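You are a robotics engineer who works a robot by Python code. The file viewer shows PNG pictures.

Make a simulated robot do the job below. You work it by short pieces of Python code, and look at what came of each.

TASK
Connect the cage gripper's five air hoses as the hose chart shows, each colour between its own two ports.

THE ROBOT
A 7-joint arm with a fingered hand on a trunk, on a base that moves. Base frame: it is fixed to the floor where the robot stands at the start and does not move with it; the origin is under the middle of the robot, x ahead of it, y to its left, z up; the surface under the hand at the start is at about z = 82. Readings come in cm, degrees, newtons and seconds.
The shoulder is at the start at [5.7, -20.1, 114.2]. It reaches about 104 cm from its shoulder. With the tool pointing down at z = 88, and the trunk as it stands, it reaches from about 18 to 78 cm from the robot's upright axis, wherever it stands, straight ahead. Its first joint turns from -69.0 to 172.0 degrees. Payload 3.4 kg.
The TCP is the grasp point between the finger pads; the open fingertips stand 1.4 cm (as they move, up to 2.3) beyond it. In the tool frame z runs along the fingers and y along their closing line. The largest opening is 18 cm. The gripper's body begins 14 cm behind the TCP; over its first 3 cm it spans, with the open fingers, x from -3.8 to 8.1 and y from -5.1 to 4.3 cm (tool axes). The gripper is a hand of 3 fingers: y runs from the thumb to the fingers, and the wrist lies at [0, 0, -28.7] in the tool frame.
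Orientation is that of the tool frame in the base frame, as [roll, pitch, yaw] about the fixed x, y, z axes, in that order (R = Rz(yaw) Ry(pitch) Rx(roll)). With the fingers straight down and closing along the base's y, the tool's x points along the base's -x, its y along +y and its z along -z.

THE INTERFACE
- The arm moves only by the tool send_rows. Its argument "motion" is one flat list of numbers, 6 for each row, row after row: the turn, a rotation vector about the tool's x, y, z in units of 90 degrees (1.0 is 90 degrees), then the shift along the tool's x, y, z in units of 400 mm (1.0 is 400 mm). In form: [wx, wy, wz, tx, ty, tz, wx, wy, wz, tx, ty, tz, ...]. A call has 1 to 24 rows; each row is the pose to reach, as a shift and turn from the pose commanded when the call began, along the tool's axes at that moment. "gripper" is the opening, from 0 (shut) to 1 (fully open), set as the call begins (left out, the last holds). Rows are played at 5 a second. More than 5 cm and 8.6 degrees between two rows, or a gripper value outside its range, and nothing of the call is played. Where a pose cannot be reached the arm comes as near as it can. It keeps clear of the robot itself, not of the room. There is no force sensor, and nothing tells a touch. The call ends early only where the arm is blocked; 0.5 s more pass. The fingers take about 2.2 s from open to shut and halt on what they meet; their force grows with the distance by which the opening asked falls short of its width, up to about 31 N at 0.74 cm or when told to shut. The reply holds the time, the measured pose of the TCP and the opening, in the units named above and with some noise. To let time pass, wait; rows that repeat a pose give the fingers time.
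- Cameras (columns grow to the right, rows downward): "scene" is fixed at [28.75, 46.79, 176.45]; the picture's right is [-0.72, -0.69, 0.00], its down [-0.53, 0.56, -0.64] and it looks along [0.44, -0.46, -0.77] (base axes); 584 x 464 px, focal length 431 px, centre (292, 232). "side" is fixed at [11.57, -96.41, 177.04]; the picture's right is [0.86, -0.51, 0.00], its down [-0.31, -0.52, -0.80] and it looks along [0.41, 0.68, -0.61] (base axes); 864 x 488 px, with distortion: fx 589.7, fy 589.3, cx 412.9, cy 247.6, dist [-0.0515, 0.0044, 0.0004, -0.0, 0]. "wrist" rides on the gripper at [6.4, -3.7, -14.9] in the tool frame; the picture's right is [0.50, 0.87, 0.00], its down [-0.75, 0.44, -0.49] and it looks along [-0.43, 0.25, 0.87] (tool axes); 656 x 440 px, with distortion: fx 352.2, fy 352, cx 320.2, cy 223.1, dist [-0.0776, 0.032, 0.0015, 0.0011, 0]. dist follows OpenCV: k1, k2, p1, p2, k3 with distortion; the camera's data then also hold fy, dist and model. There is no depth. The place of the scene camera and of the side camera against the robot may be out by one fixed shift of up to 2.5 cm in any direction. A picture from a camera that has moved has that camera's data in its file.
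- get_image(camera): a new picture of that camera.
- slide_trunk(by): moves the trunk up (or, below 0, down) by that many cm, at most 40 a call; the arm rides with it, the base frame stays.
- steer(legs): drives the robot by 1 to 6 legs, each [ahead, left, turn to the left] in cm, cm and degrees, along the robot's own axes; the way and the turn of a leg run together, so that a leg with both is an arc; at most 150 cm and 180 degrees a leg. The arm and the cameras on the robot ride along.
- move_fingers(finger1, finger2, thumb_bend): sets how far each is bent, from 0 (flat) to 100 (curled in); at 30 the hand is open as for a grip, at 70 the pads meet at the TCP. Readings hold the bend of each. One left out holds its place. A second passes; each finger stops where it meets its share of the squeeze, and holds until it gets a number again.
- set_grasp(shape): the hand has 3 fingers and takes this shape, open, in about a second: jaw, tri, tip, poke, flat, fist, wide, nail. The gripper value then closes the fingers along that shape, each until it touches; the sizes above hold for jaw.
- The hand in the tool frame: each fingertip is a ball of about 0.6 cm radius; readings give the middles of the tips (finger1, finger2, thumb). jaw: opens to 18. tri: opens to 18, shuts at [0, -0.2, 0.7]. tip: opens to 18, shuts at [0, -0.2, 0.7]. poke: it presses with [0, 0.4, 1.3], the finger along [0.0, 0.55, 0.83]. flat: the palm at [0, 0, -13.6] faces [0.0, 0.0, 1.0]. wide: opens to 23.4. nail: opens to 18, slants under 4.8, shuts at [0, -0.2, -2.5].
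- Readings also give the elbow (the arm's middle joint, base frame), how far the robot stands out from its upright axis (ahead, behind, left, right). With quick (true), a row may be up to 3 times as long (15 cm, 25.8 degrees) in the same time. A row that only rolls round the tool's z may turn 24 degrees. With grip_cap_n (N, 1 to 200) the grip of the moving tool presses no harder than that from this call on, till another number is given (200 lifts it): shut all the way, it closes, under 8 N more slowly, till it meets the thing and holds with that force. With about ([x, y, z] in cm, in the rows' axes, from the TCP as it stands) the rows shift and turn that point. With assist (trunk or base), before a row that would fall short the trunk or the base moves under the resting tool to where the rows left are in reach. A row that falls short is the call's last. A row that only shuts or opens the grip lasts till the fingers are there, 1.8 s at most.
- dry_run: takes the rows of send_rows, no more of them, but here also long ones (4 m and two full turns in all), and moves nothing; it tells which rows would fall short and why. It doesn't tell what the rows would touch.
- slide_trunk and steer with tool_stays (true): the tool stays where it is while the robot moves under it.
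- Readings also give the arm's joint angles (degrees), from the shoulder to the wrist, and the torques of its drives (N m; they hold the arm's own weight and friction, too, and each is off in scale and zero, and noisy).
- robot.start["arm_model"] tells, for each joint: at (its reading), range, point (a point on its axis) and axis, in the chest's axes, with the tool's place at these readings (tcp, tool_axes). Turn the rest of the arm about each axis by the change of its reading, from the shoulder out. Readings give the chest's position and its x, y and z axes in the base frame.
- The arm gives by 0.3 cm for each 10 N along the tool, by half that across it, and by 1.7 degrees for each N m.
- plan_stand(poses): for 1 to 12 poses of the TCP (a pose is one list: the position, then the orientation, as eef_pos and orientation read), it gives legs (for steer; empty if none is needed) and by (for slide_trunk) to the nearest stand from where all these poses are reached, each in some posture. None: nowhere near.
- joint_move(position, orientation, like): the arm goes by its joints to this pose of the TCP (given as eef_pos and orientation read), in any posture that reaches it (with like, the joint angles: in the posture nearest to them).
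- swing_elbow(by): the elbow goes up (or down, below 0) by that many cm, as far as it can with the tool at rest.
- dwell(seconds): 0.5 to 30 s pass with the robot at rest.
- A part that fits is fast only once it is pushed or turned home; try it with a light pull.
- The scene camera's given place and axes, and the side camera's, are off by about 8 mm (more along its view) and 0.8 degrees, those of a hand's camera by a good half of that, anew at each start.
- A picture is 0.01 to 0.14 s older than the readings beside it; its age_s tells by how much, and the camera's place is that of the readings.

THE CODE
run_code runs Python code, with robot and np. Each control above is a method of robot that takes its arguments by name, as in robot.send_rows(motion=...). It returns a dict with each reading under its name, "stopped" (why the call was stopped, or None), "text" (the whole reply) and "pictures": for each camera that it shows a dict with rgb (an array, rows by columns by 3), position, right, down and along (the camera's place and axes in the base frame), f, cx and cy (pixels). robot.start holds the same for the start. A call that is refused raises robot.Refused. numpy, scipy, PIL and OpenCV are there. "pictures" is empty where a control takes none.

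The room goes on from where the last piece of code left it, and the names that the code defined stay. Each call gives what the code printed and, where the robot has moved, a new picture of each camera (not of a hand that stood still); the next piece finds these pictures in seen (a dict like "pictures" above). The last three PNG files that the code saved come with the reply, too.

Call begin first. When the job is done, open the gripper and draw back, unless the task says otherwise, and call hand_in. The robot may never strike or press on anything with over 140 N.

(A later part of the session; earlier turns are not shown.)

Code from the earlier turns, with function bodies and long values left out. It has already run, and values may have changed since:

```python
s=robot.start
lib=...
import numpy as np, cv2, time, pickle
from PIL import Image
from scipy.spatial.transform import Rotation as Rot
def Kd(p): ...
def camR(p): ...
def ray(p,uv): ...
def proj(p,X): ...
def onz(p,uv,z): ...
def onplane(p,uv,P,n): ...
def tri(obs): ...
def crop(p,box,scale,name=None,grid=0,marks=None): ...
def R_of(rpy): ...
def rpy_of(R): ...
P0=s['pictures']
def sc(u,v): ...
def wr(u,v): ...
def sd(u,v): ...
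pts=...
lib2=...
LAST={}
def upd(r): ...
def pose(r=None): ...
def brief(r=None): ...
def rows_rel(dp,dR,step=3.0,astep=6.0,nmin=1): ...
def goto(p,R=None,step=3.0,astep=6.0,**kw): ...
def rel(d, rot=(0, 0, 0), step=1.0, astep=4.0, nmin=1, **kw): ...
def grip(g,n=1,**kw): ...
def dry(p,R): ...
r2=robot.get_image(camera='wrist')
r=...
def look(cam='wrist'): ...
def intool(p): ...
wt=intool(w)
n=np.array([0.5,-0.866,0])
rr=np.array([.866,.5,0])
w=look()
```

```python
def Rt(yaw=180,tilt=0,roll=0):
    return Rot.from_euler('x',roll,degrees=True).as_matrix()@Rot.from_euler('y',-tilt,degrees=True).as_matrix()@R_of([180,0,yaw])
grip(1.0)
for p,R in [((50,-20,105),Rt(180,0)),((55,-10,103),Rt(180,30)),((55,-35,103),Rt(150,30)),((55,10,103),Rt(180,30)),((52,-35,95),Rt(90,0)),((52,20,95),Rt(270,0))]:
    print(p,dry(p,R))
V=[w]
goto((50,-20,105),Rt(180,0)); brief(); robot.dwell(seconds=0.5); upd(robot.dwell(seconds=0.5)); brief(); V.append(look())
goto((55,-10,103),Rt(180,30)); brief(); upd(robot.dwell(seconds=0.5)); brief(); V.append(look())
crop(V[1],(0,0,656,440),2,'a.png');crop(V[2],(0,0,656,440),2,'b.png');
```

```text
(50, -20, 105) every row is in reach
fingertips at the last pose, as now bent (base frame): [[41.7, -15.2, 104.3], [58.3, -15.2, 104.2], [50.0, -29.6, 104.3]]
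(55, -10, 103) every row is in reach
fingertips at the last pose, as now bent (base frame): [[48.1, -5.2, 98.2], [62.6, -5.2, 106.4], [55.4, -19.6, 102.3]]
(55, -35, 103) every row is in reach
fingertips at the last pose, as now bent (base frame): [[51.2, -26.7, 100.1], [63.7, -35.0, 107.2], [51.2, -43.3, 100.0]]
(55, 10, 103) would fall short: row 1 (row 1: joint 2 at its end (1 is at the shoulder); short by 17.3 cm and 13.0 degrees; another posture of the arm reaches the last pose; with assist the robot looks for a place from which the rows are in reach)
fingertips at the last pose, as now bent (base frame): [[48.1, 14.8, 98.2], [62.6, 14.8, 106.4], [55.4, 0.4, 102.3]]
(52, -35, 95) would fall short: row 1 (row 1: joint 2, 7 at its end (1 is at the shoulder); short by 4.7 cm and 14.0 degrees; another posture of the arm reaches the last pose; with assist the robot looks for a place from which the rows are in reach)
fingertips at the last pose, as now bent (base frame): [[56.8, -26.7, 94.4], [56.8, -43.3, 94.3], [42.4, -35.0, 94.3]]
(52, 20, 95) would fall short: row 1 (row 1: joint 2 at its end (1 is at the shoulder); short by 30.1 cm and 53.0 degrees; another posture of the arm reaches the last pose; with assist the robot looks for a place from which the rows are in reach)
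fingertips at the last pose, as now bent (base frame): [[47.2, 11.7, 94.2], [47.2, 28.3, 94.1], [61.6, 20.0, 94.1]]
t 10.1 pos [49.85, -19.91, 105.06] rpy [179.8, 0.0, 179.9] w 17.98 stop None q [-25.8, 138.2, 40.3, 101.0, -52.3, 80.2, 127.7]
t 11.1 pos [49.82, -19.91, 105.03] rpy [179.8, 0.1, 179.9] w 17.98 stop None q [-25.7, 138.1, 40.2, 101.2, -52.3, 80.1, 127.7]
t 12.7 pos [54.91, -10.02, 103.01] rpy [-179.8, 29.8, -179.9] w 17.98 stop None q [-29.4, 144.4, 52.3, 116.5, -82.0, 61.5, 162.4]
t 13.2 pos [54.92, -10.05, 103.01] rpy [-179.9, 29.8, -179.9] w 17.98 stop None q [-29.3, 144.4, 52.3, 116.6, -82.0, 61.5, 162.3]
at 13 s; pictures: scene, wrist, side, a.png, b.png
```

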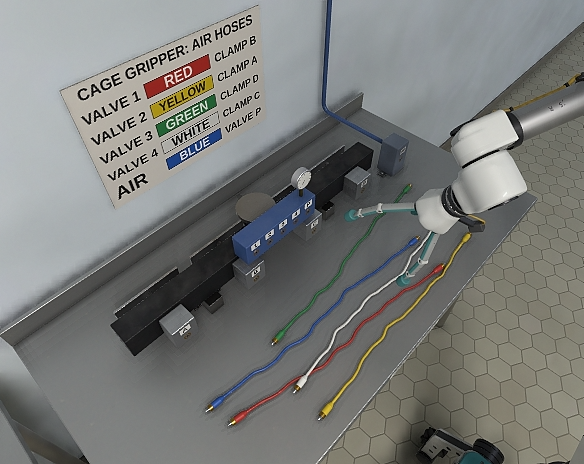

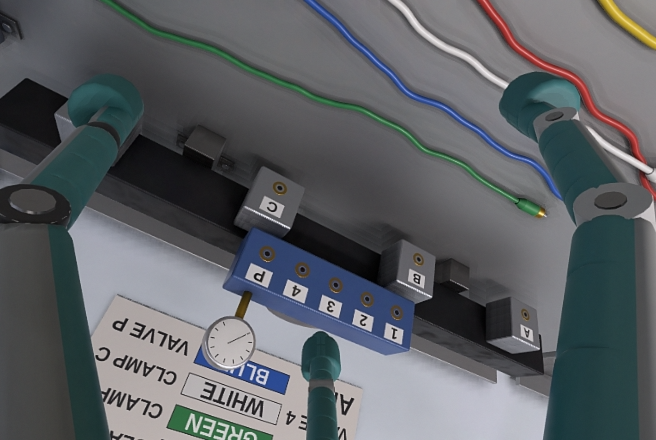

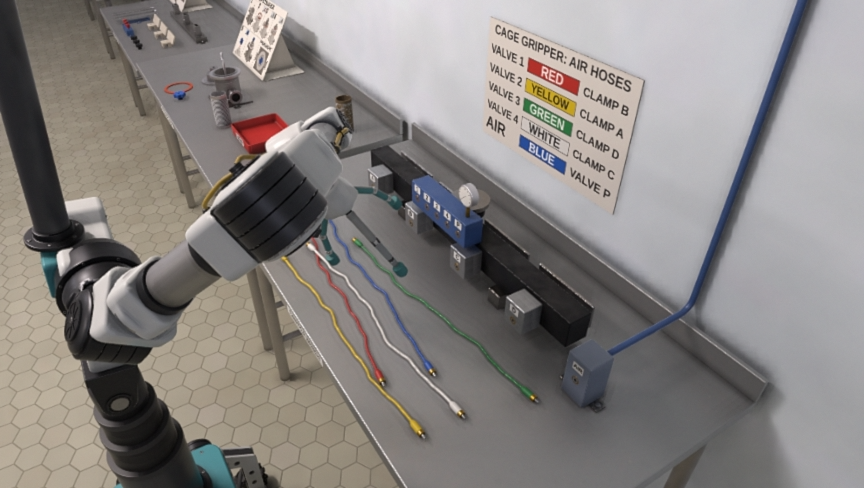

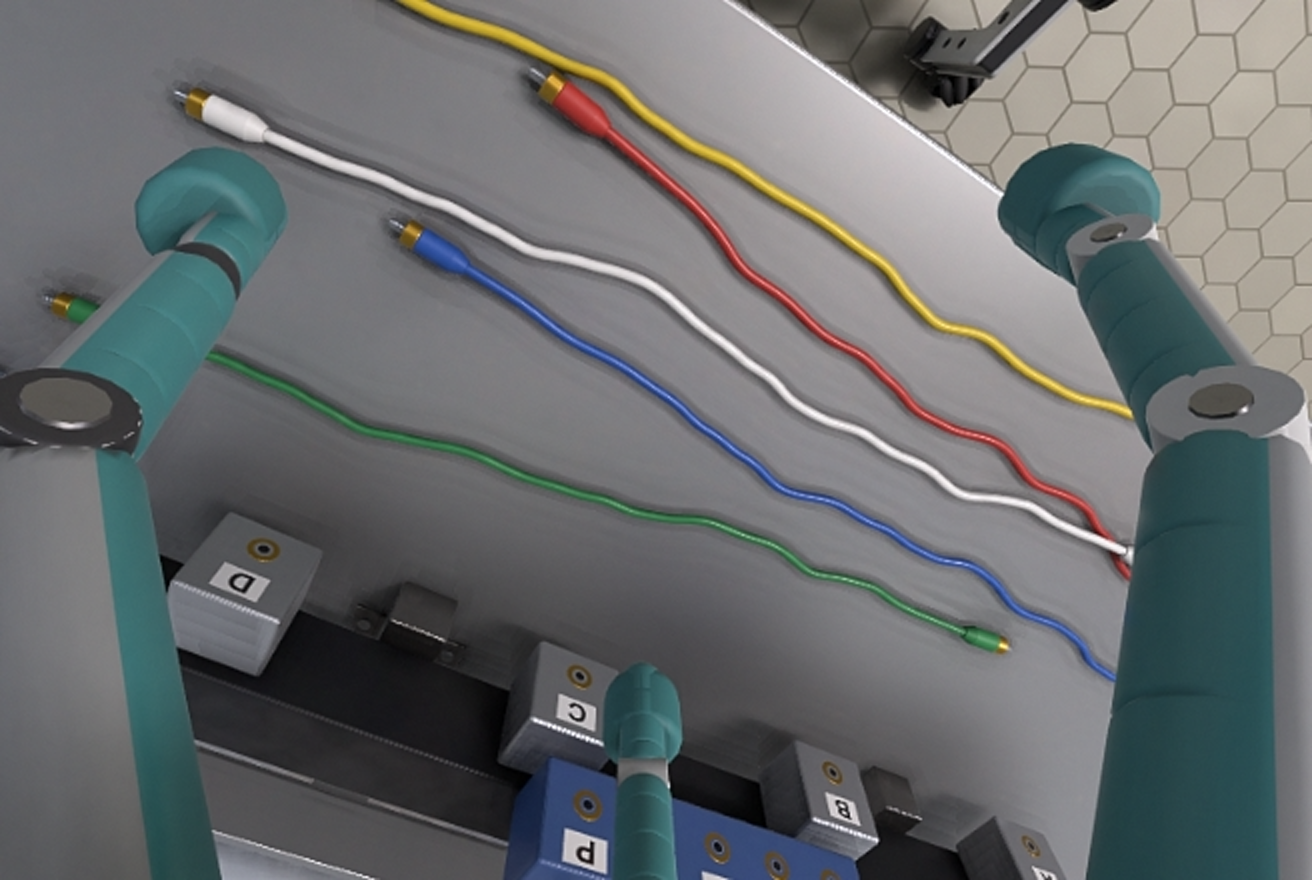

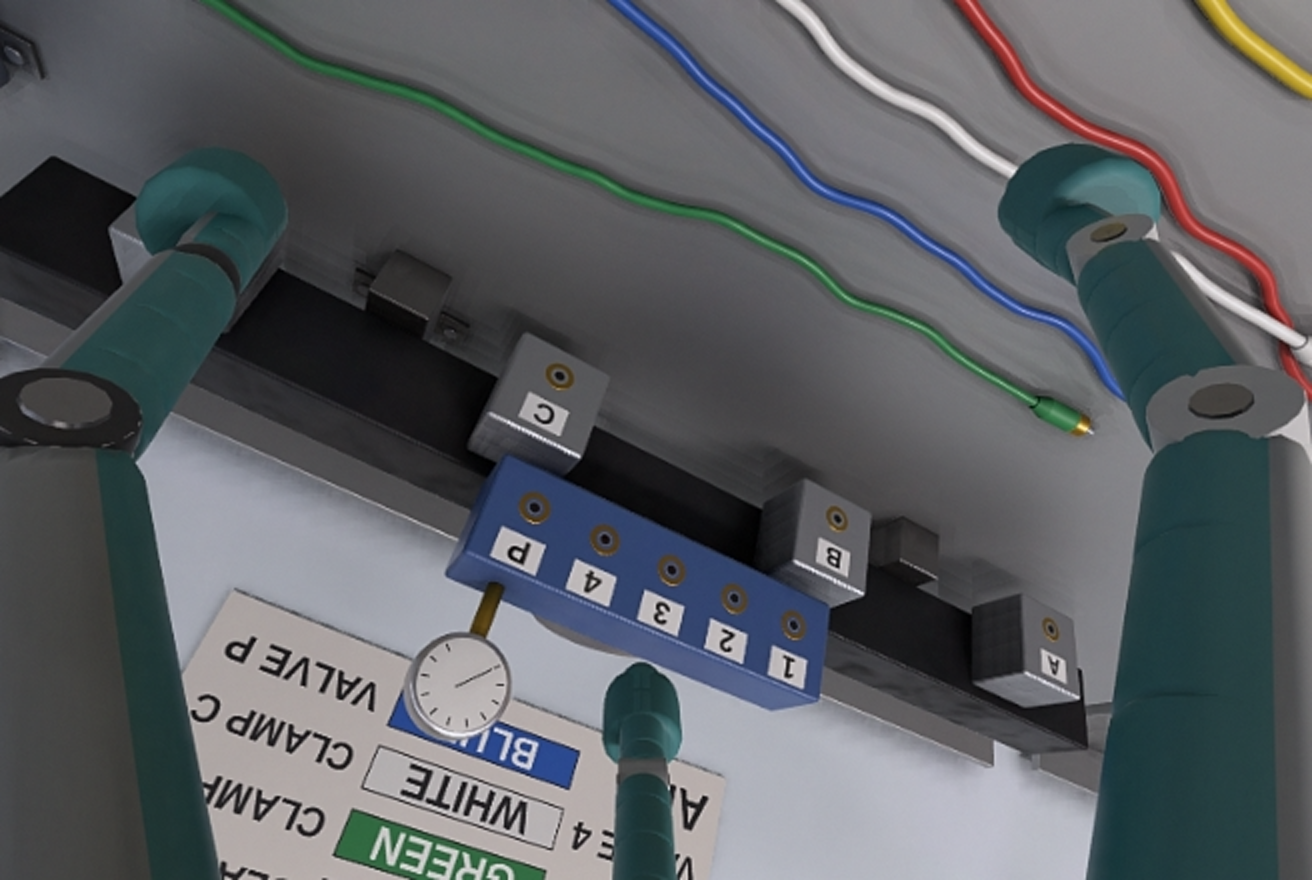

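```python
def settle(t=0.5): return upd(robot.dwell(seconds=t))
r=upd(robot.slide_trunk(by=20,tool_stays=True)); brief(); print(r['elbow'],r['chest position'],r['chest axes'])
settle(); V.append(look())
for p,R in [((60,-25,100),Rt(170,35)),((60,-42,100),Rt(165,35)),((58,-42,104),Rt(200,20)),((58,5,103),Rt(180,30)),((52,-35,95),Rt(90,0)),((52,-35,95),Rt(270,0)),((52,20,95),Rt(270,0))]:
    print(p,dry(p,R).split('\n')[0])
for v in V:
    vt=intool(v); print(vt['position'],rpy_of(camR(vt)))
```

```text
t 15.4 pos [54.98, -9.89, 102.78] rpy [-179.8, 29.8, -179.9] w 17.98 stop None q [-49.3, 147.2, 50.8, 115.9, -98.6, 56.3, 172.9]
[30.25, -38.76, 145.45] [1.2, -0.48, 125.84] [[0.9995, 0.0001, -0.0311], [0.0, 1.0, 0.0035], [0.0311, -0.0035, 0.9995]]
(60, -25, 100) every row is in reach
(60, -42, 100) every row is in reach
(58, -42, 104) every row is in reach
(58, 5, 103) would fall short: row 1 (row 1: joint 1, 2, 7 at its end (1 is at the shoulder); short by 10.3 cm and 0.0 degrees; another posture of the arm reaches the last pose; with assist the robot looks for a place from which the rows are in reach)
(52, -35, 95) would fall short: row 1 (row 1: joint 1, 7 at its end (1 is at the shoulder); short by 24.1 cm and 86.0 degrees; another posture of the arm reaches the last pose; with assist the robot looks for a place from which the rows are in reach)
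(52, -35, 95) every row is in reach
(52, 20, 95) would fall short: row 1 (row 1: joint 1, 2 at its end (1 is at the shoulder); short by 24.4 cm and 73.0 degrees; another posture of the arm reaches the last pose; with assist the robot looks for a place from which the rows are in reach)
[  6.277  -3.859 -14.905] [-29.37   -0.02   60.087]
[  6.267  -3.93  -14.755] [-29.325   0.081  59.978]
[  6.44   -3.873 -14.86 ] [-29.536  -0.092  60.083]
[  6.475  -3.899 -14.712] [-29.478  -0.075  59.981]
at 16 s; pictures: scene, wrist, side
```

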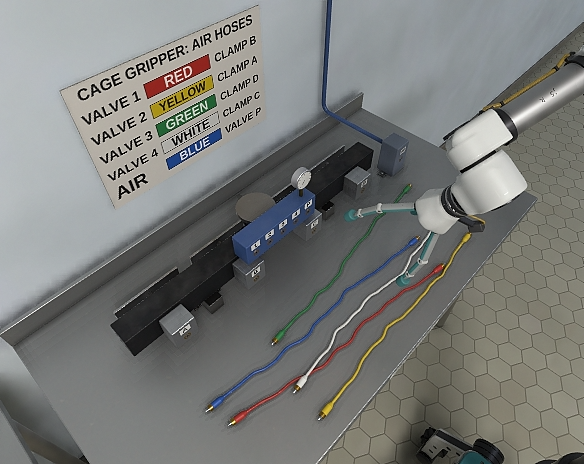

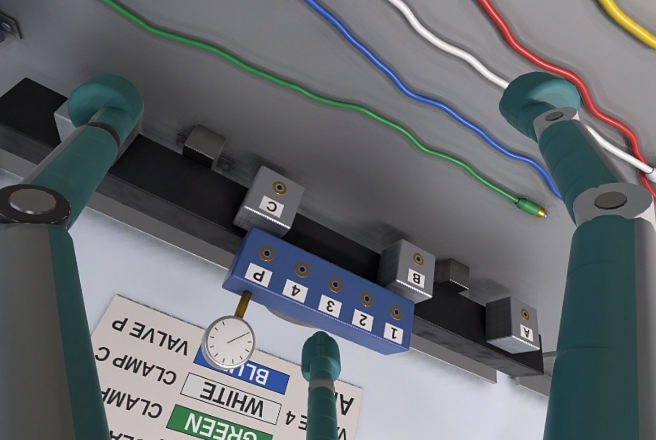

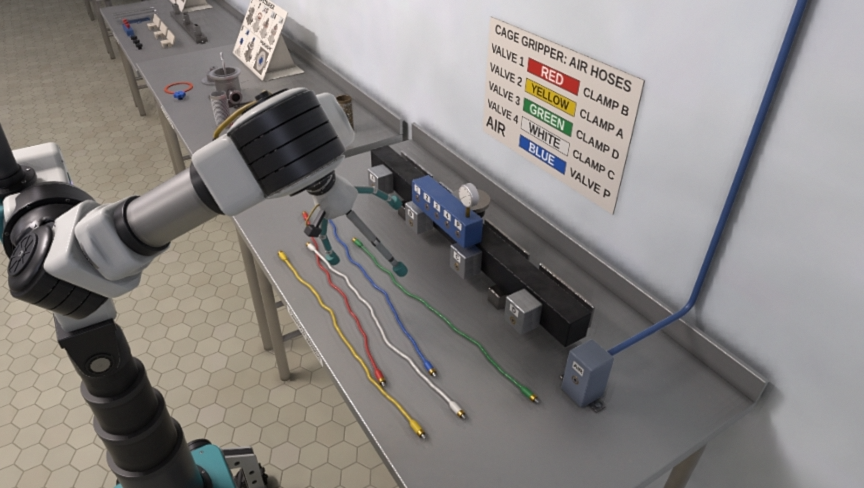

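```python
lib3=r'''
from scipy.optimize import least_squares
AM=robot.start['arm_model']
QA=np.array(AM['at']); QR=np.array(AM['range']); PT=np.array(AM['point']); AX=np.array(AM['axis']); AX/=np.linalg.norm(AX,axis=1)[:,None]
def orth(M):
    U,_,Vt=np.linalg.svd(M); return U@Vt
def rod(a,t):
    K=np.array([[0,-a[2],a[1]],[a[2],0,-a[0]],[-a[1],a[0],0]]); return np.eye(3)+np.sin(t)*K+(1-np.cos(t))*K@K
RT0=orth(np.array(AM['tool_axes']).T)
def fk(q,ch=None):
    if ch is None: ch=chest()
    R=np.eye(3);t=np.zeros(3);pts=[]
    for i in range(7):
        pts.append(R@PT[i]+t)
        Ri=rod(AX[i],np.radians(q[i]-QA[i]))
        t=R@(PT[i]-Ri@PT[i])+t; R=R@Ri
    cp,cR=ch
    return cp+cR@(R@np.array(AM['tcp'])+t), cR@R@RT0, np.array(pts)@cR.T+cp
def chest(): return np.array(LAST['chest position']), orth(np.array(LAST['chest axes']).T)
def ik(p,R,q0,ch=None,wq=0.002):
    if ch is None: ch=chest()
    q0=np.clip(np.array(q0,float),QR[:,0]+.1,QR[:,1]-.1)
    def f(q):
        a,b,_=fk(q,ch); return np.r_[a-p,Rot.from_matrix(R.T@b).as_rotvec(degrees=True)*.5,(q-q0)*wq]
    s=least_squares(f,q0,bounds=(QR[:,0],QR[:,1])); return s.x,np.linalg.norm(s.fun[:6])
def margin(q): return np.minimum(q-QR[:,0],QR[:,1]-q)
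def iks(p,R,ch=None,n=20):
    out=[];rs=np.random.RandomState(0)
    for i in range(n):
        q,e=ik(np.array(p,float),R,rs.uniform(QR[:,0],QR[:,1]),ch)
        if e<0.1: out.append(q)
    out.sort(key=lambda q:-margin(q).min()); return out
'''
open('lib3.py','w').write(lib3); exec(lib3)
print(fk(LAST['joint angles'])[0],pose()[0])
for p,R in [((55,-10,103),Rt(180,30)),((72,-10,88),Rt(180,30)),((52,-35,84),Rt(90,0)),((52,-10,84),Rt(270,0))]:
    print(p)
    for q in iks(p,R,n=30)[:8]: print(np.round(q),round(margin(q).min()),np.round(fk(q)[2][3]))
```

```text
[ 54.874  -9.648 103.15 ] [ 55.11  -9.89 103.07]
(55, -10, 103)
[ 79.  45. -79. 136.  55. -97.  -3.] 8 [ 32. -45. 120.]
[ 98.  46. -99. 137.  60. -84.   3.] 7 [ 32. -46. 129.]
[  63.   38.  -62.  135.   48. -109.  -12.] 6 [ 32. -42. 112.]
[ 113.   42. -107.  116. -107.   73.  168.] 4 [ 32. -44. 136.]
[-65. 137.  62. 137.  62. -72.   9.] 1 [ 31. -44. 136.]
[  55.   31.  -37.  120. -137.  115.  141.] 0 [ 32. -38. 108.]
[-45. 147.  40. 137.  64. -54.  18.] 0 [ 29. -39. 147.]
[-45. 147.  40. 137.  64. -54.  18.] 0 [ 29. -39. 147.]
(72, -10, 88)
[ 62.  31. -74.  98.  38. -79. -26.] 36 [ 33. -37. 109.]
[  91.   32. -114.  100.   52.  -59.   -6.] 33 [ 37. -38. 124.]
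[ 56.  28. -65.  97.  34. -83. -31.] 32 [ 32. -36. 106.]
[ 53.  26. -60.  96.  31. -85. -34.] 30 [ 32. -34. 105.]
[ 48.  22. -52.  96.  26. -88. -40.] 27 [ 31. -32. 102.]
[ 45.  18. -47.  95.  22. -90. -44.] 25 [ 30. -30. 100.]
[ 42.  15. -42.  94.  18. -92. -49.] 23 [ 29. -28.  99.]
[ 37.   4. -29.  92.   6. -94. -61.] 21 [ 27. -21.  96.]
(52, -35, 84)
[ 74.  65. -89. 111.  78. -79.  47.] 33 [ 21. -54. 120.]
[ 62.  64. -73. 111.  74. -85.  46.] 30 [ 20. -53. 117.]
[ 54.  63. -63. 111.  72. -89.  44.] 26 [ 20. -53. 115.]
[  83.   63.  -98.   89.  -94.   75. -154.] 18 [ 23. -53. 122.]
[  78.   63.  -91.   89.  -96.   77. -154.] 18 [ 22. -53. 121.]
[  53.   60.  -56.   89. -108.   89. -157.] 15 [ 21. -52. 114.]
[  34.   51.  -34.  110.   61. -104.   38.] 11 [ 19. -49. 106.]
[ -58.  136.   16.   90.  -58.   43. -163.] 8 [ 29. -46. 138.]
(52, -10, 84)
[ 83.  37. -97.  91. -97.  78.  56.] 37 [ 35. -41. 120.]
[  98.   33. -119.   91.  -85.   64.   56.] 28 [ 37. -39. 128.]
[  98.   33. -119.   91.  -85.   64.   56.] 28 [ 37. -39. 128.]
[  69.   38.  -83.  113.   71.  -90. -106.] 25 [ 33. -41. 114.]
[  60.   34.  -63.   92. -116.   98.   50.] 17 [ 32. -39. 109.]
[  59.   34.  -62.   92. -116.   98.   50.] 17 [ 32. -39. 109.]
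[  51.   32.  -61.  112.   60. -105. -113.] 10 [ 30. -38. 105.]
[  43.   26.  -50.  111.   52. -114. -119.] 1 [ 28. -35. 100.]
at 16 s; pictures: none, as the robot has not moved
```

```python
goto((46,-28,122),Rt(180,10)); brief()
for q in iks((46,-30,122),Rt(180,10),n=30)[:8]: print(np.round(q),round(margin(q).min()),np.round(fk(q)[2][3]))
```

```text
t 18.5 pos [45.99, -28.24, 121.85] rpy [179.9, 10.1, -179.8] w 17.98 stop None q [-29.5, 120.1, 53.7, 104.9, -66.7, 91.8, 127.6]
[-28. 117.  60. 124. 116. -93. -35.] 20 [ 14. -54. 142.]
[-29. 116.  61. 124. 116. -93. -35.] 20 [ 14. -54. 142.]
[ -8. 129.  33. 123. 125. -77. -44.] 18 [ 10. -49. 151.]
[127.  65. -96. 103. -76. 104. 128.] 11 [ 18. -54. 137.]
[108.  64. -72. 102. -82. 113. 130.] 2 [ 21. -54. 132.]
[168. -22. 138. 120.  37.  60.  34.] 1 [ 14.  -8. 161.]
[170. -19. 141. 120.  34.  59.  37.] 0 [ 13. -10. 162.]
[ -2. 147.   2. 107. -37.  64. 102.] 0 [  8. -41. 158.]
at 19 s; pictures: scene, wrist, side
```

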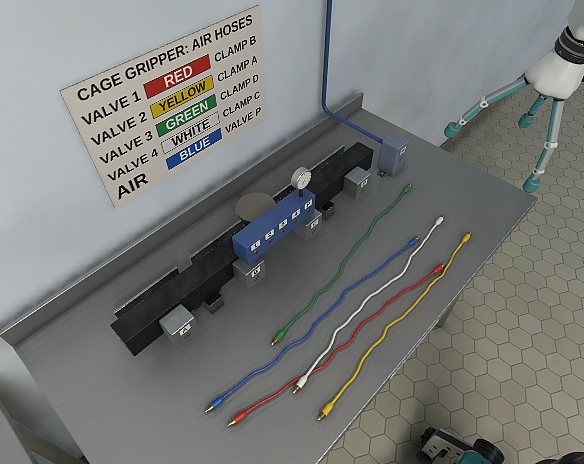

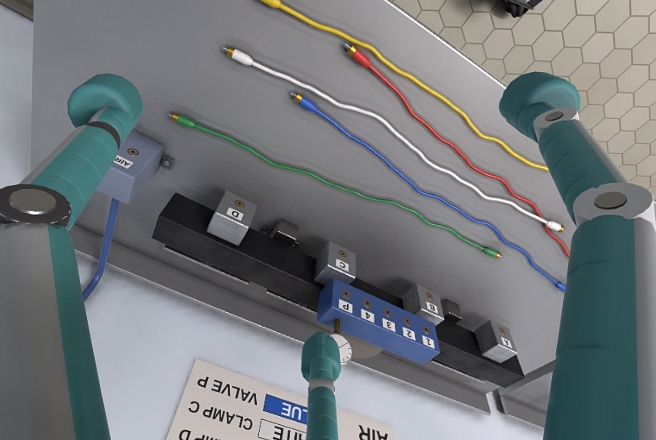

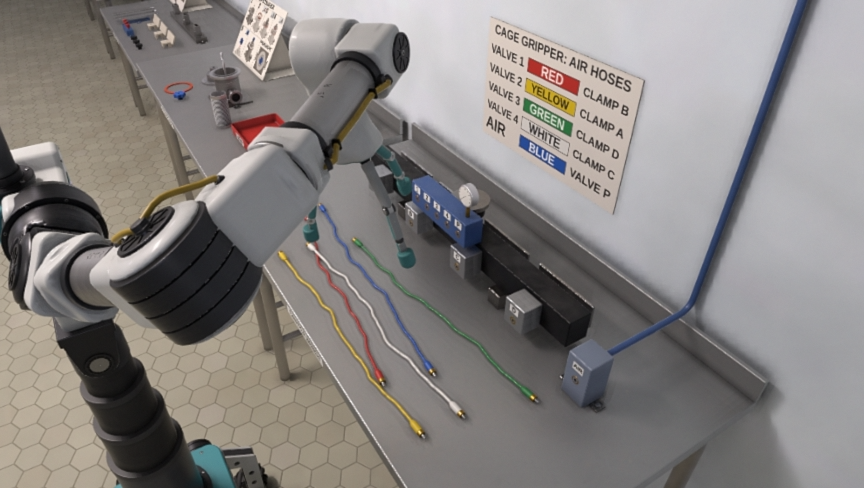

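```python
settle(); V.append(look())
q,e=ik(np.array([52,-30,110.]),Rt(180,15),[100,55,-95,115,70,-85,-20]); print(q,e)
try:
    r=upd(robot.joint_move(position=[52,-30,110],orientation=[float(x) for x in rpy_of(Rt(180,15))],like=[float(x) for x in q])); print(r['text'])
except robot.Refused as ex: print('refused',ex)
```

```text
[106.137  69.385 -88.697 128.053  90.411 -90.841 -31.367] 0.00030890541756703525
t: 25.9
eef_pos: [52.07, -29.96, 109.9]
orientation: [179.9, 15.2, -179.9]
grip_width: 17.98
shape: jaw
bend: [30.0, 30.0, 29.0]
fingertips: [[8.27, 4.84, 0.62], [-8.29, 4.82, 0.77], [0.02, -9.63, 0.62]]
joint angles: [95.8, 69.3, -79.3, 129.4, 87.4, -93.0, -30.5]
joint torques: [14.03, -1.01, 9.0, -0.63, -1.1, 0.22, -0.13]
elbow: [19.09, -55.11, 129.65]
trunk travel left (down, up): [-36.8, 17.5]
robot x, y, heading: [0.2, -0.35, -0.0]
stands out: [61.3, 25.5, 23.7, 63.0]
chest position: [0.87, -0.65, 127.55]
chest axes: [[0.9997, 0.0001, -0.0233], [0.0, 1.0, 0.0052], [0.0233, -0.0052, 0.9997]]
at 26 s; pictures: scene, wrist, side
```

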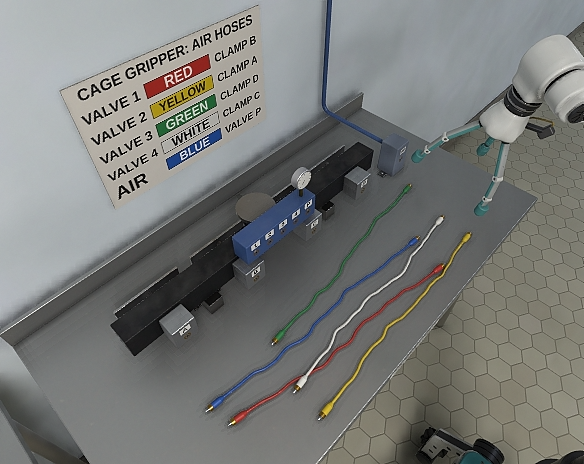

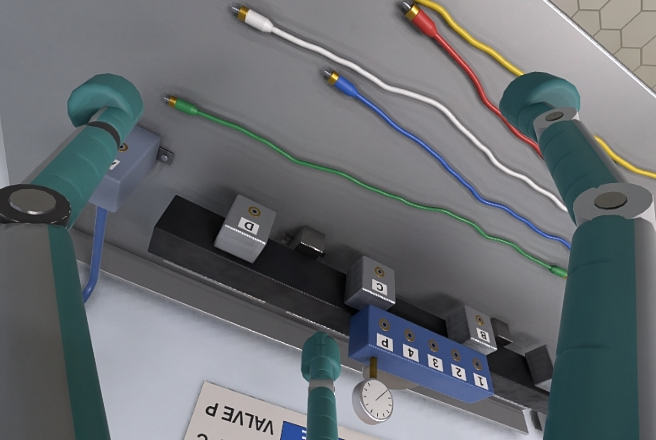

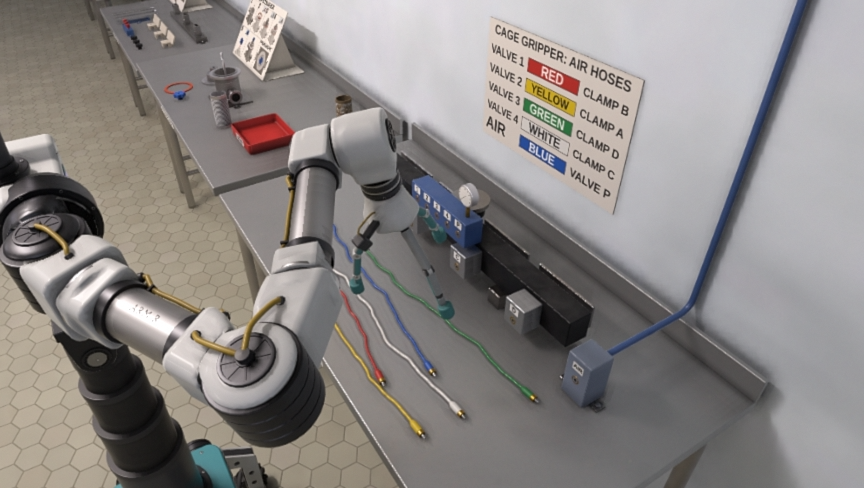

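```python
def go(p,R=None,**kw):
    R=pose()[1] if R is None else R
    t=dry(p,R).split('\n')[0]
    if 'every row is in reach' not in t:
        print('NOT REACHED',p,t); return False
    r=goto(p,R,**kw); return not r['stopped']
settle(); V.append(look())
for p,R in [((62,-28,97),Rt(170,40)),((62,-46,97),Rt(165,40)),((60,-46,100),Rt(205,25)),((62,-5,99),Rt(180,45)),((62,8,99),Rt(170,40)),((62,10,100),Rt(215,30)),((62,22,97),Rt(195,40)),((56,-5,100),Rt(230,10)),((56,-30,94),Rt(180,0)),((56,-30,94),Rt(135,0)),((56,-32,93),Rt(90,0))]:
    if go(p,R):
        settle(0.7); brief(); V.append(look())
def sheet(vs,name,cols=3,scale=1):
    ims=[cv2.resize(v['rgb'] if isinstance(v,dict) else v,None,fx=scale,fy=scale) for v in vs]
    while len(ims)%cols: ims.append(ims[0]*0)
    Image.fromarray(np.vstack([np.hstack(ims[i:i+cols]) for i in range(0,len(ims),cols)])).save(name)
sheet(V[6:12],'a.png',2); sheet(V[12:],'b.png',2)
```

```text
t 29.4 pos [61.79, -28.11, 96.99] rpy [171.7, 39.0, 167.0] w 17.98 stop None q [73.7, 68.6, -91.4, 128.3, 35.2, -64.4, -6.6]
t 32.5 pos [62.0, -45.95, 97.14] rpy [168.2, 38.6, 161.0] w 17.98 stop None q [71.7, 84.1, -87.4, 117.9, 48.7, -46.3, -24.3]
t 35.3 pos [60.15, -46.02, 99.98] rpy [-169.1, 22.5, -153.0] w 17.98 stop None q [82.4, 79.3, -84.8, 113.3, 72.1, -67.0, -77.5]
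t 39.4 pos [61.79, -5.03, 99.05] rpy [180.0, 44.9, -179.9] w 17.98 stop None q [72.2, 36.4, -91.8, 126.2, 24.8, -89.2, 1.0]
t 41.6 pos [62.14, 7.95, 99.15] rpy [171.7, 39.3, 167.0] w 17.98 stop None q [72.1, 15.8, -87.7, 112.3, 31.4, -96.8, 11.4]
t 44.5 pos [61.94, 10.11, 100.05] rpy [-161.7, 24.5, -141.0] w 17.98 stop None q [84.1, 13.2, -91.4, 106.7, 52.1, -91.1, -31.3]
t 47.3 pos [62.16, 22.0, 96.65] rpy [-167.6, 38.4, -160.5] w 17.98 stop None q [77.2, -3.7, -95.9, 92.3, 36.1, -91.5, -6.8]
t 50.5 pos [55.85, -5.08, 100.1] rpy [-172.6, 6.3, -130.0] w 17.98 stop None q [85.5, 33.2, -83.8, 116.3, 77.3, -93.7, -57.7]
t 53.6 pos [56.1, -30.1, 94.06] rpy [179.9, 0.3, -179.8] w 17.98 stop None q [77.6, 57.4, -79.9, 108.9, 82.3, -90.9, -39.5]
t 56.4 pos [55.92, -29.92, 94.0] rpy [-179.9, -0.1, 134.9] w 17.98 stop None q [77.7, 57.1, -79.6, 108.8, 82.6, -91.8, 6.1]
t 59.6 pos [55.93, -31.92, 93.04] rpy [-179.8, 0.3, 90.3] w 17.98 stop None q [76.1, 58.6, -78.8, 107.8, 81.6, -91.2, 48.0]
at 60 s; pictures: scene, wrist, side, a.png, b.png
```

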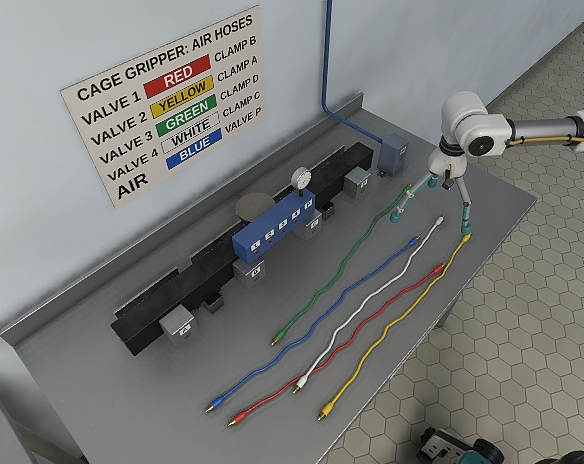

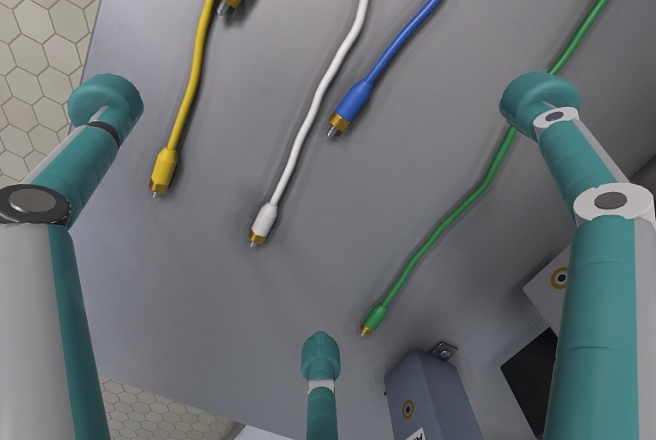

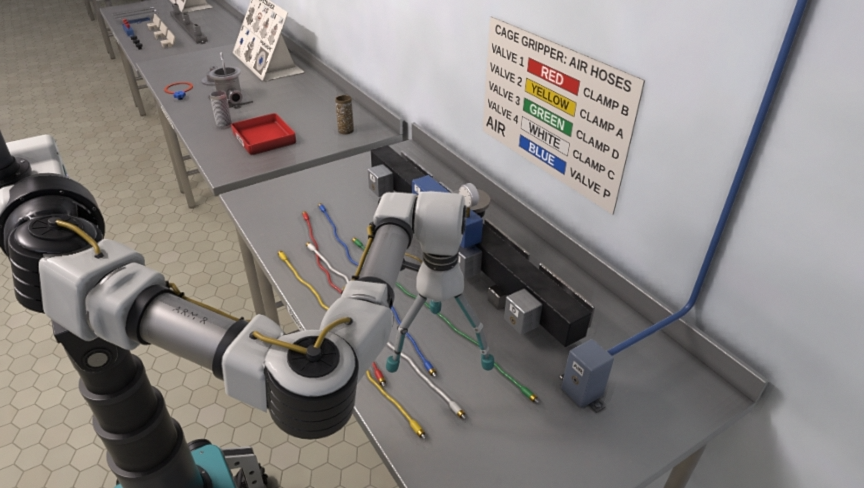

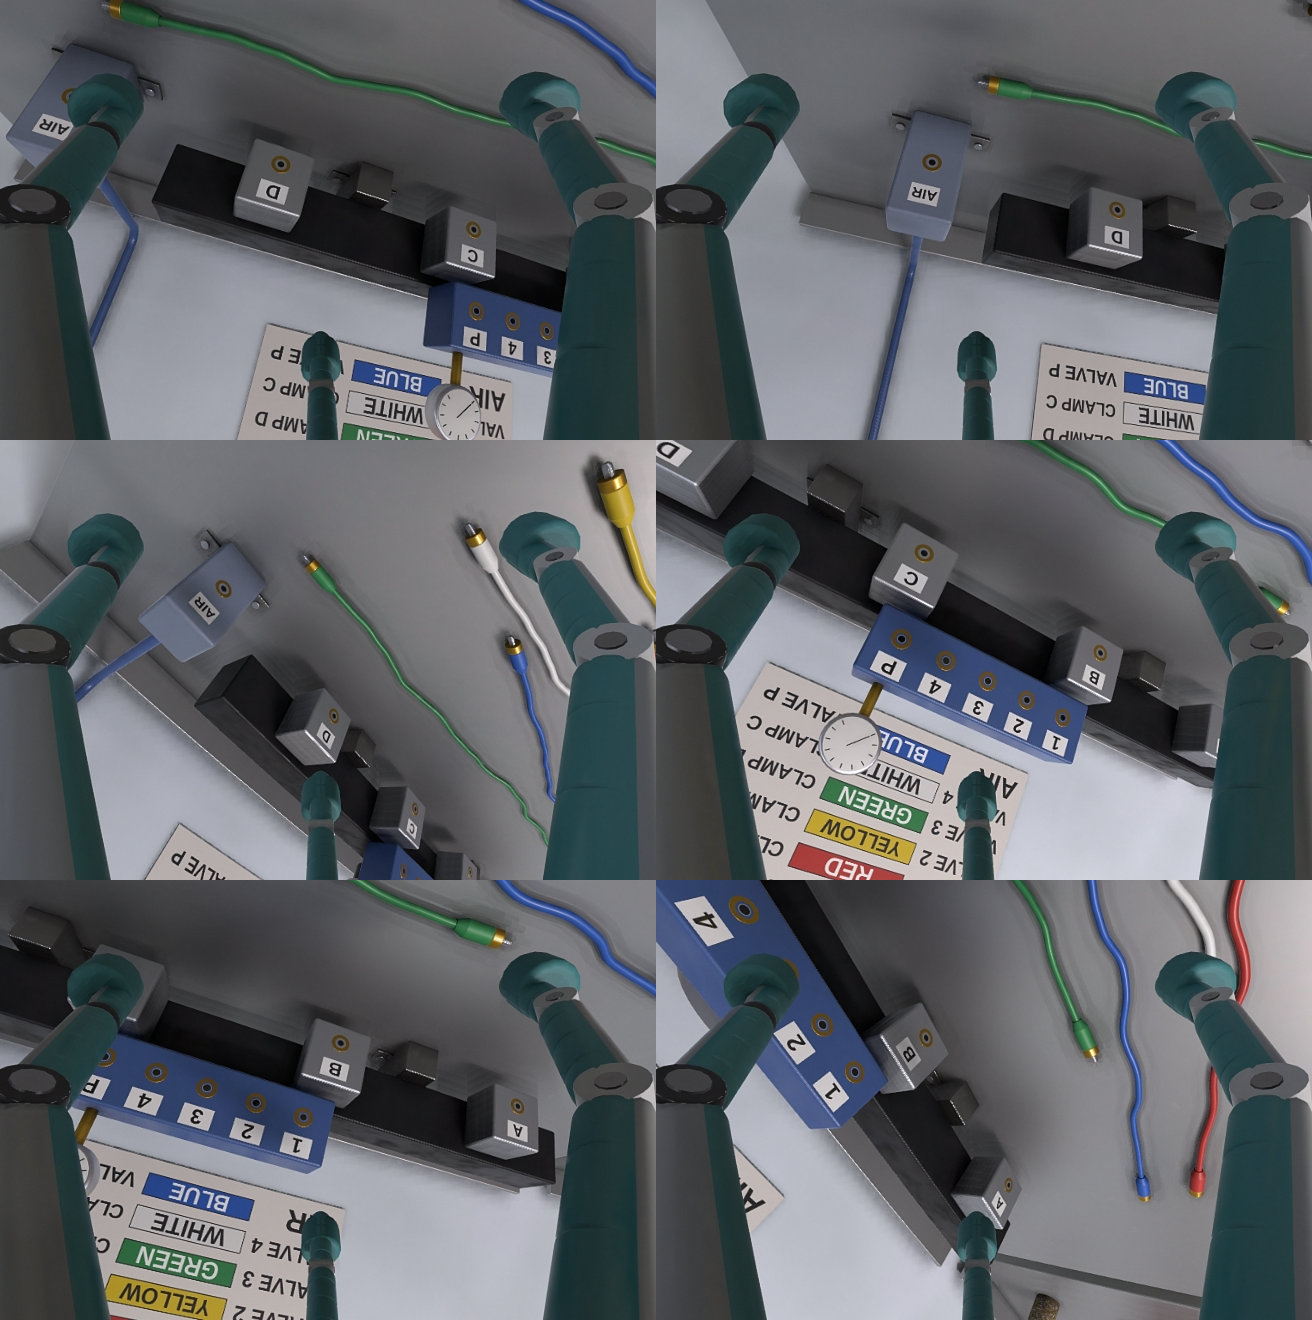

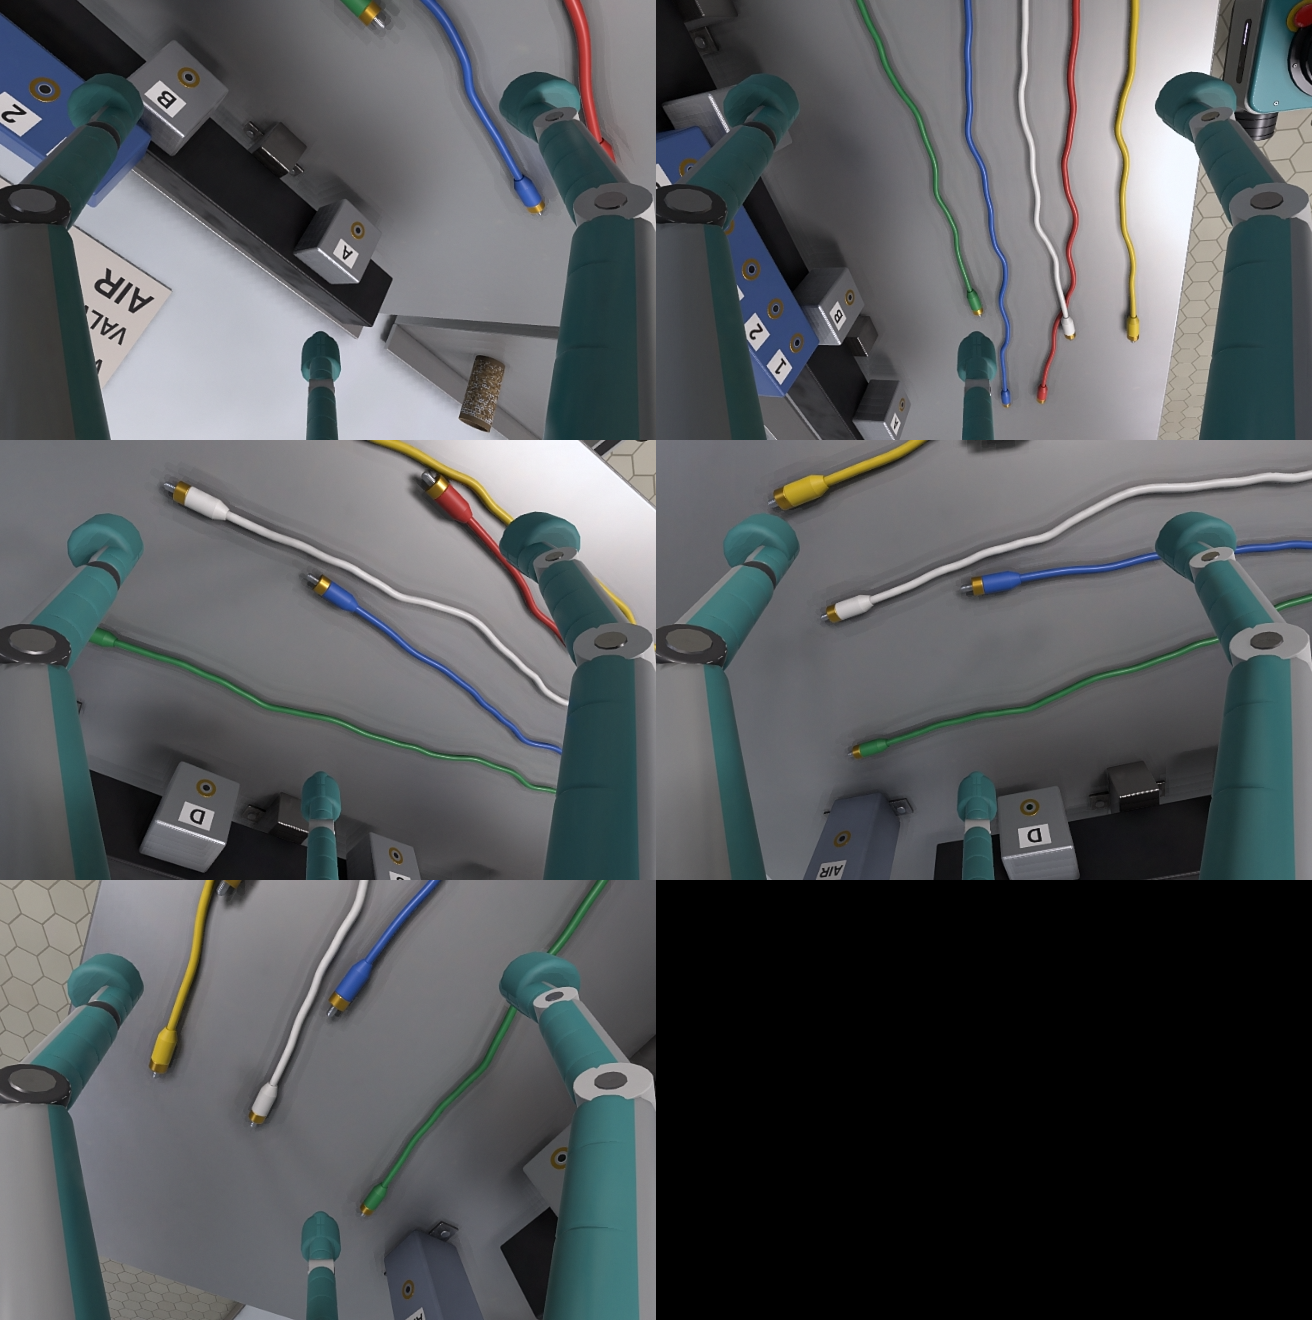

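```python
lib4=r'''
def rectify(p,C,e1,e2,h=2.5,res=0.04,h2=None):
    h2=h if h2 is None else h2
    a=np.arange(-h,h+res/2,res); b=np.arange(-h2,h2+res/2,res); A,B=np.meshgrid(a,b)
    X=np.array(C)+A.reshape(-1,1)*np.array(e1)+B.reshape(-1,1)*np.array(e2)
    uv=fproj(p,X).astype(np.float32).reshape(len(b),len(a),2)
    return cv2.remap(p['rgb'],uv[...,0],uv[...,1],cv2.INTER_CUBIC),a,b
def fproj(p,X):
    K,d=Kd(p); c=(np.atleast_2d(X)-np.array(p['position']))@camR(p)
    x=c[:,0]/c[:,2];y=c[:,1]/c[:,2];r2=x*x+y*y
    k=1+d[0]*r2+d[1]*r2*r2
    xd=x*k+2*d[2]*x*y+d[3]*(r2+2*x*x); yd=y*k+d[2]*(r2+2*y*y)+2*d[3]*x*y
    return np.stack([K[0,0]*xd+K[0,2],K[1,1]*yd+K[1,2]],1)
def findring(p,C,h=2.4,ro=0.78,ri=0.47):
    res=0.04
    uv=proj(p,C)
    if not(8<uv[0]<p['rgb'].shape[1]-8 and 8<uv[1]<p['rgb'].shape[0]-8) or np.dot(np.array(C)-p['position'],p['along'])<5: return None,0,None
    im,a,b=rectify(p,C,[0,-1,0],[0,0,-1],h,res)
    f=im.astype(np.float32); y=(f[...,0]+f[...,1])/2-f[...,2]
    t=np.arange(-1.0,1.0+res/2,res); r=np.hypot(*np.meshgrid(t,t))
    T=cv2.GaussianBlur(((r<ro)&(r>ri)).astype(np.float32),(0,0),2)
    m=cv2.matchTemplate(y,T,cv2.TM_CCOEFF_NORMED)
    j,i=np.unravel_index(m.argmax(),m.shape)
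    if not(0<i<m.shape[1]-1 and 0<j<m.shape[0]-1): return None,0,im
    di=.5*(m[j,i-1]-m[j,i+1])/(m[j,i-1]-2*m[j,i]+m[j,i+1]); dj=.5*(m[j-1,i]-m[j+1,i])/(m[j-1,i]-2*m[j,i]+m[j+1,i])
    o=(len(t)-1)/2
    X=np.array(C)+np.array([0,-(a[0]+(i+di+o)*res),-(b[0]+(j+dj+o)*res)])
    im=im.copy(); cv2.circle(im,(int(round(i+di+o)),int(round(j+dj+o))),int(ro/res),(255,0,255),1)
    return proj(p,X),float(m[j,i]),im
'''
open('lib4.py','w').write(lib4); exec(lib4)
PORT={}
PORT['C']=tri([(V[2],(280,188)),(V[6],(474,230)),(V[9],(268,113))])[0]
PORT['B']=tri([(V[2],(418,259)),(V[10],(340,163)),(V[12],(188,77))])[0]
PORT['A']=tri([(V[2],(525,314)),(V[10],(517,226)),(V[12],(357,230))])[0]
PORT['D']=tri([(V[6],(280,164)),(V[7],(461,210)),(V[14],(206,348))])[0]
PORT['AIR']=tri([(V[7],(276,162)),(V[8],(223,149)),(V[16],(408,409))])[0]
PORT['P']=tri([(V[2],(267,254)),(V[6],(476,311)),(V[9],(245,199))])[0]
PORT['1']=tri([(V[2],(396,312)),(V[10],(304,237)),(V[11],(198,192))])[0]
for k,f in (('2',.25),('3',.5),('4',.75)): PORT[k]=PORT['1']*(1-f)+PORT['P']*f
for k in PORT: print(k,PORT[k])
obs=[];ims=[]
for i,v in enumerate(V):
    for k in PORT:
        uv,sc_,im=findring(v,PORT[k])
        if uv is not None and sc_>0.6:
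            obs.append((i,k,uv,sc_)); cv2.putText(im,'%d %s %.2f'%(i,k,sc_),(2,12),0,0.4,(255,255,0),1); ims.append(im)
sheet(ims,'a.png',11); print(len(obs))
```

```text
C [76.055 -9.601 87.792]
B [76.195 11.111 87.635]
A [76.417 32.151 87.431]
D [ 75.979 -30.446  87.775]
AIR [ 75.831 -49.292  87.843]
P [77.183 -7.978 95.802]
1 [77.255  9.634 95.659]
2 [77.237  5.231 95.694]
3 [77.219  0.828 95.73 ]
4 [77.201 -3.575 95.766]
90
at 60 s; pictures: a.png
```

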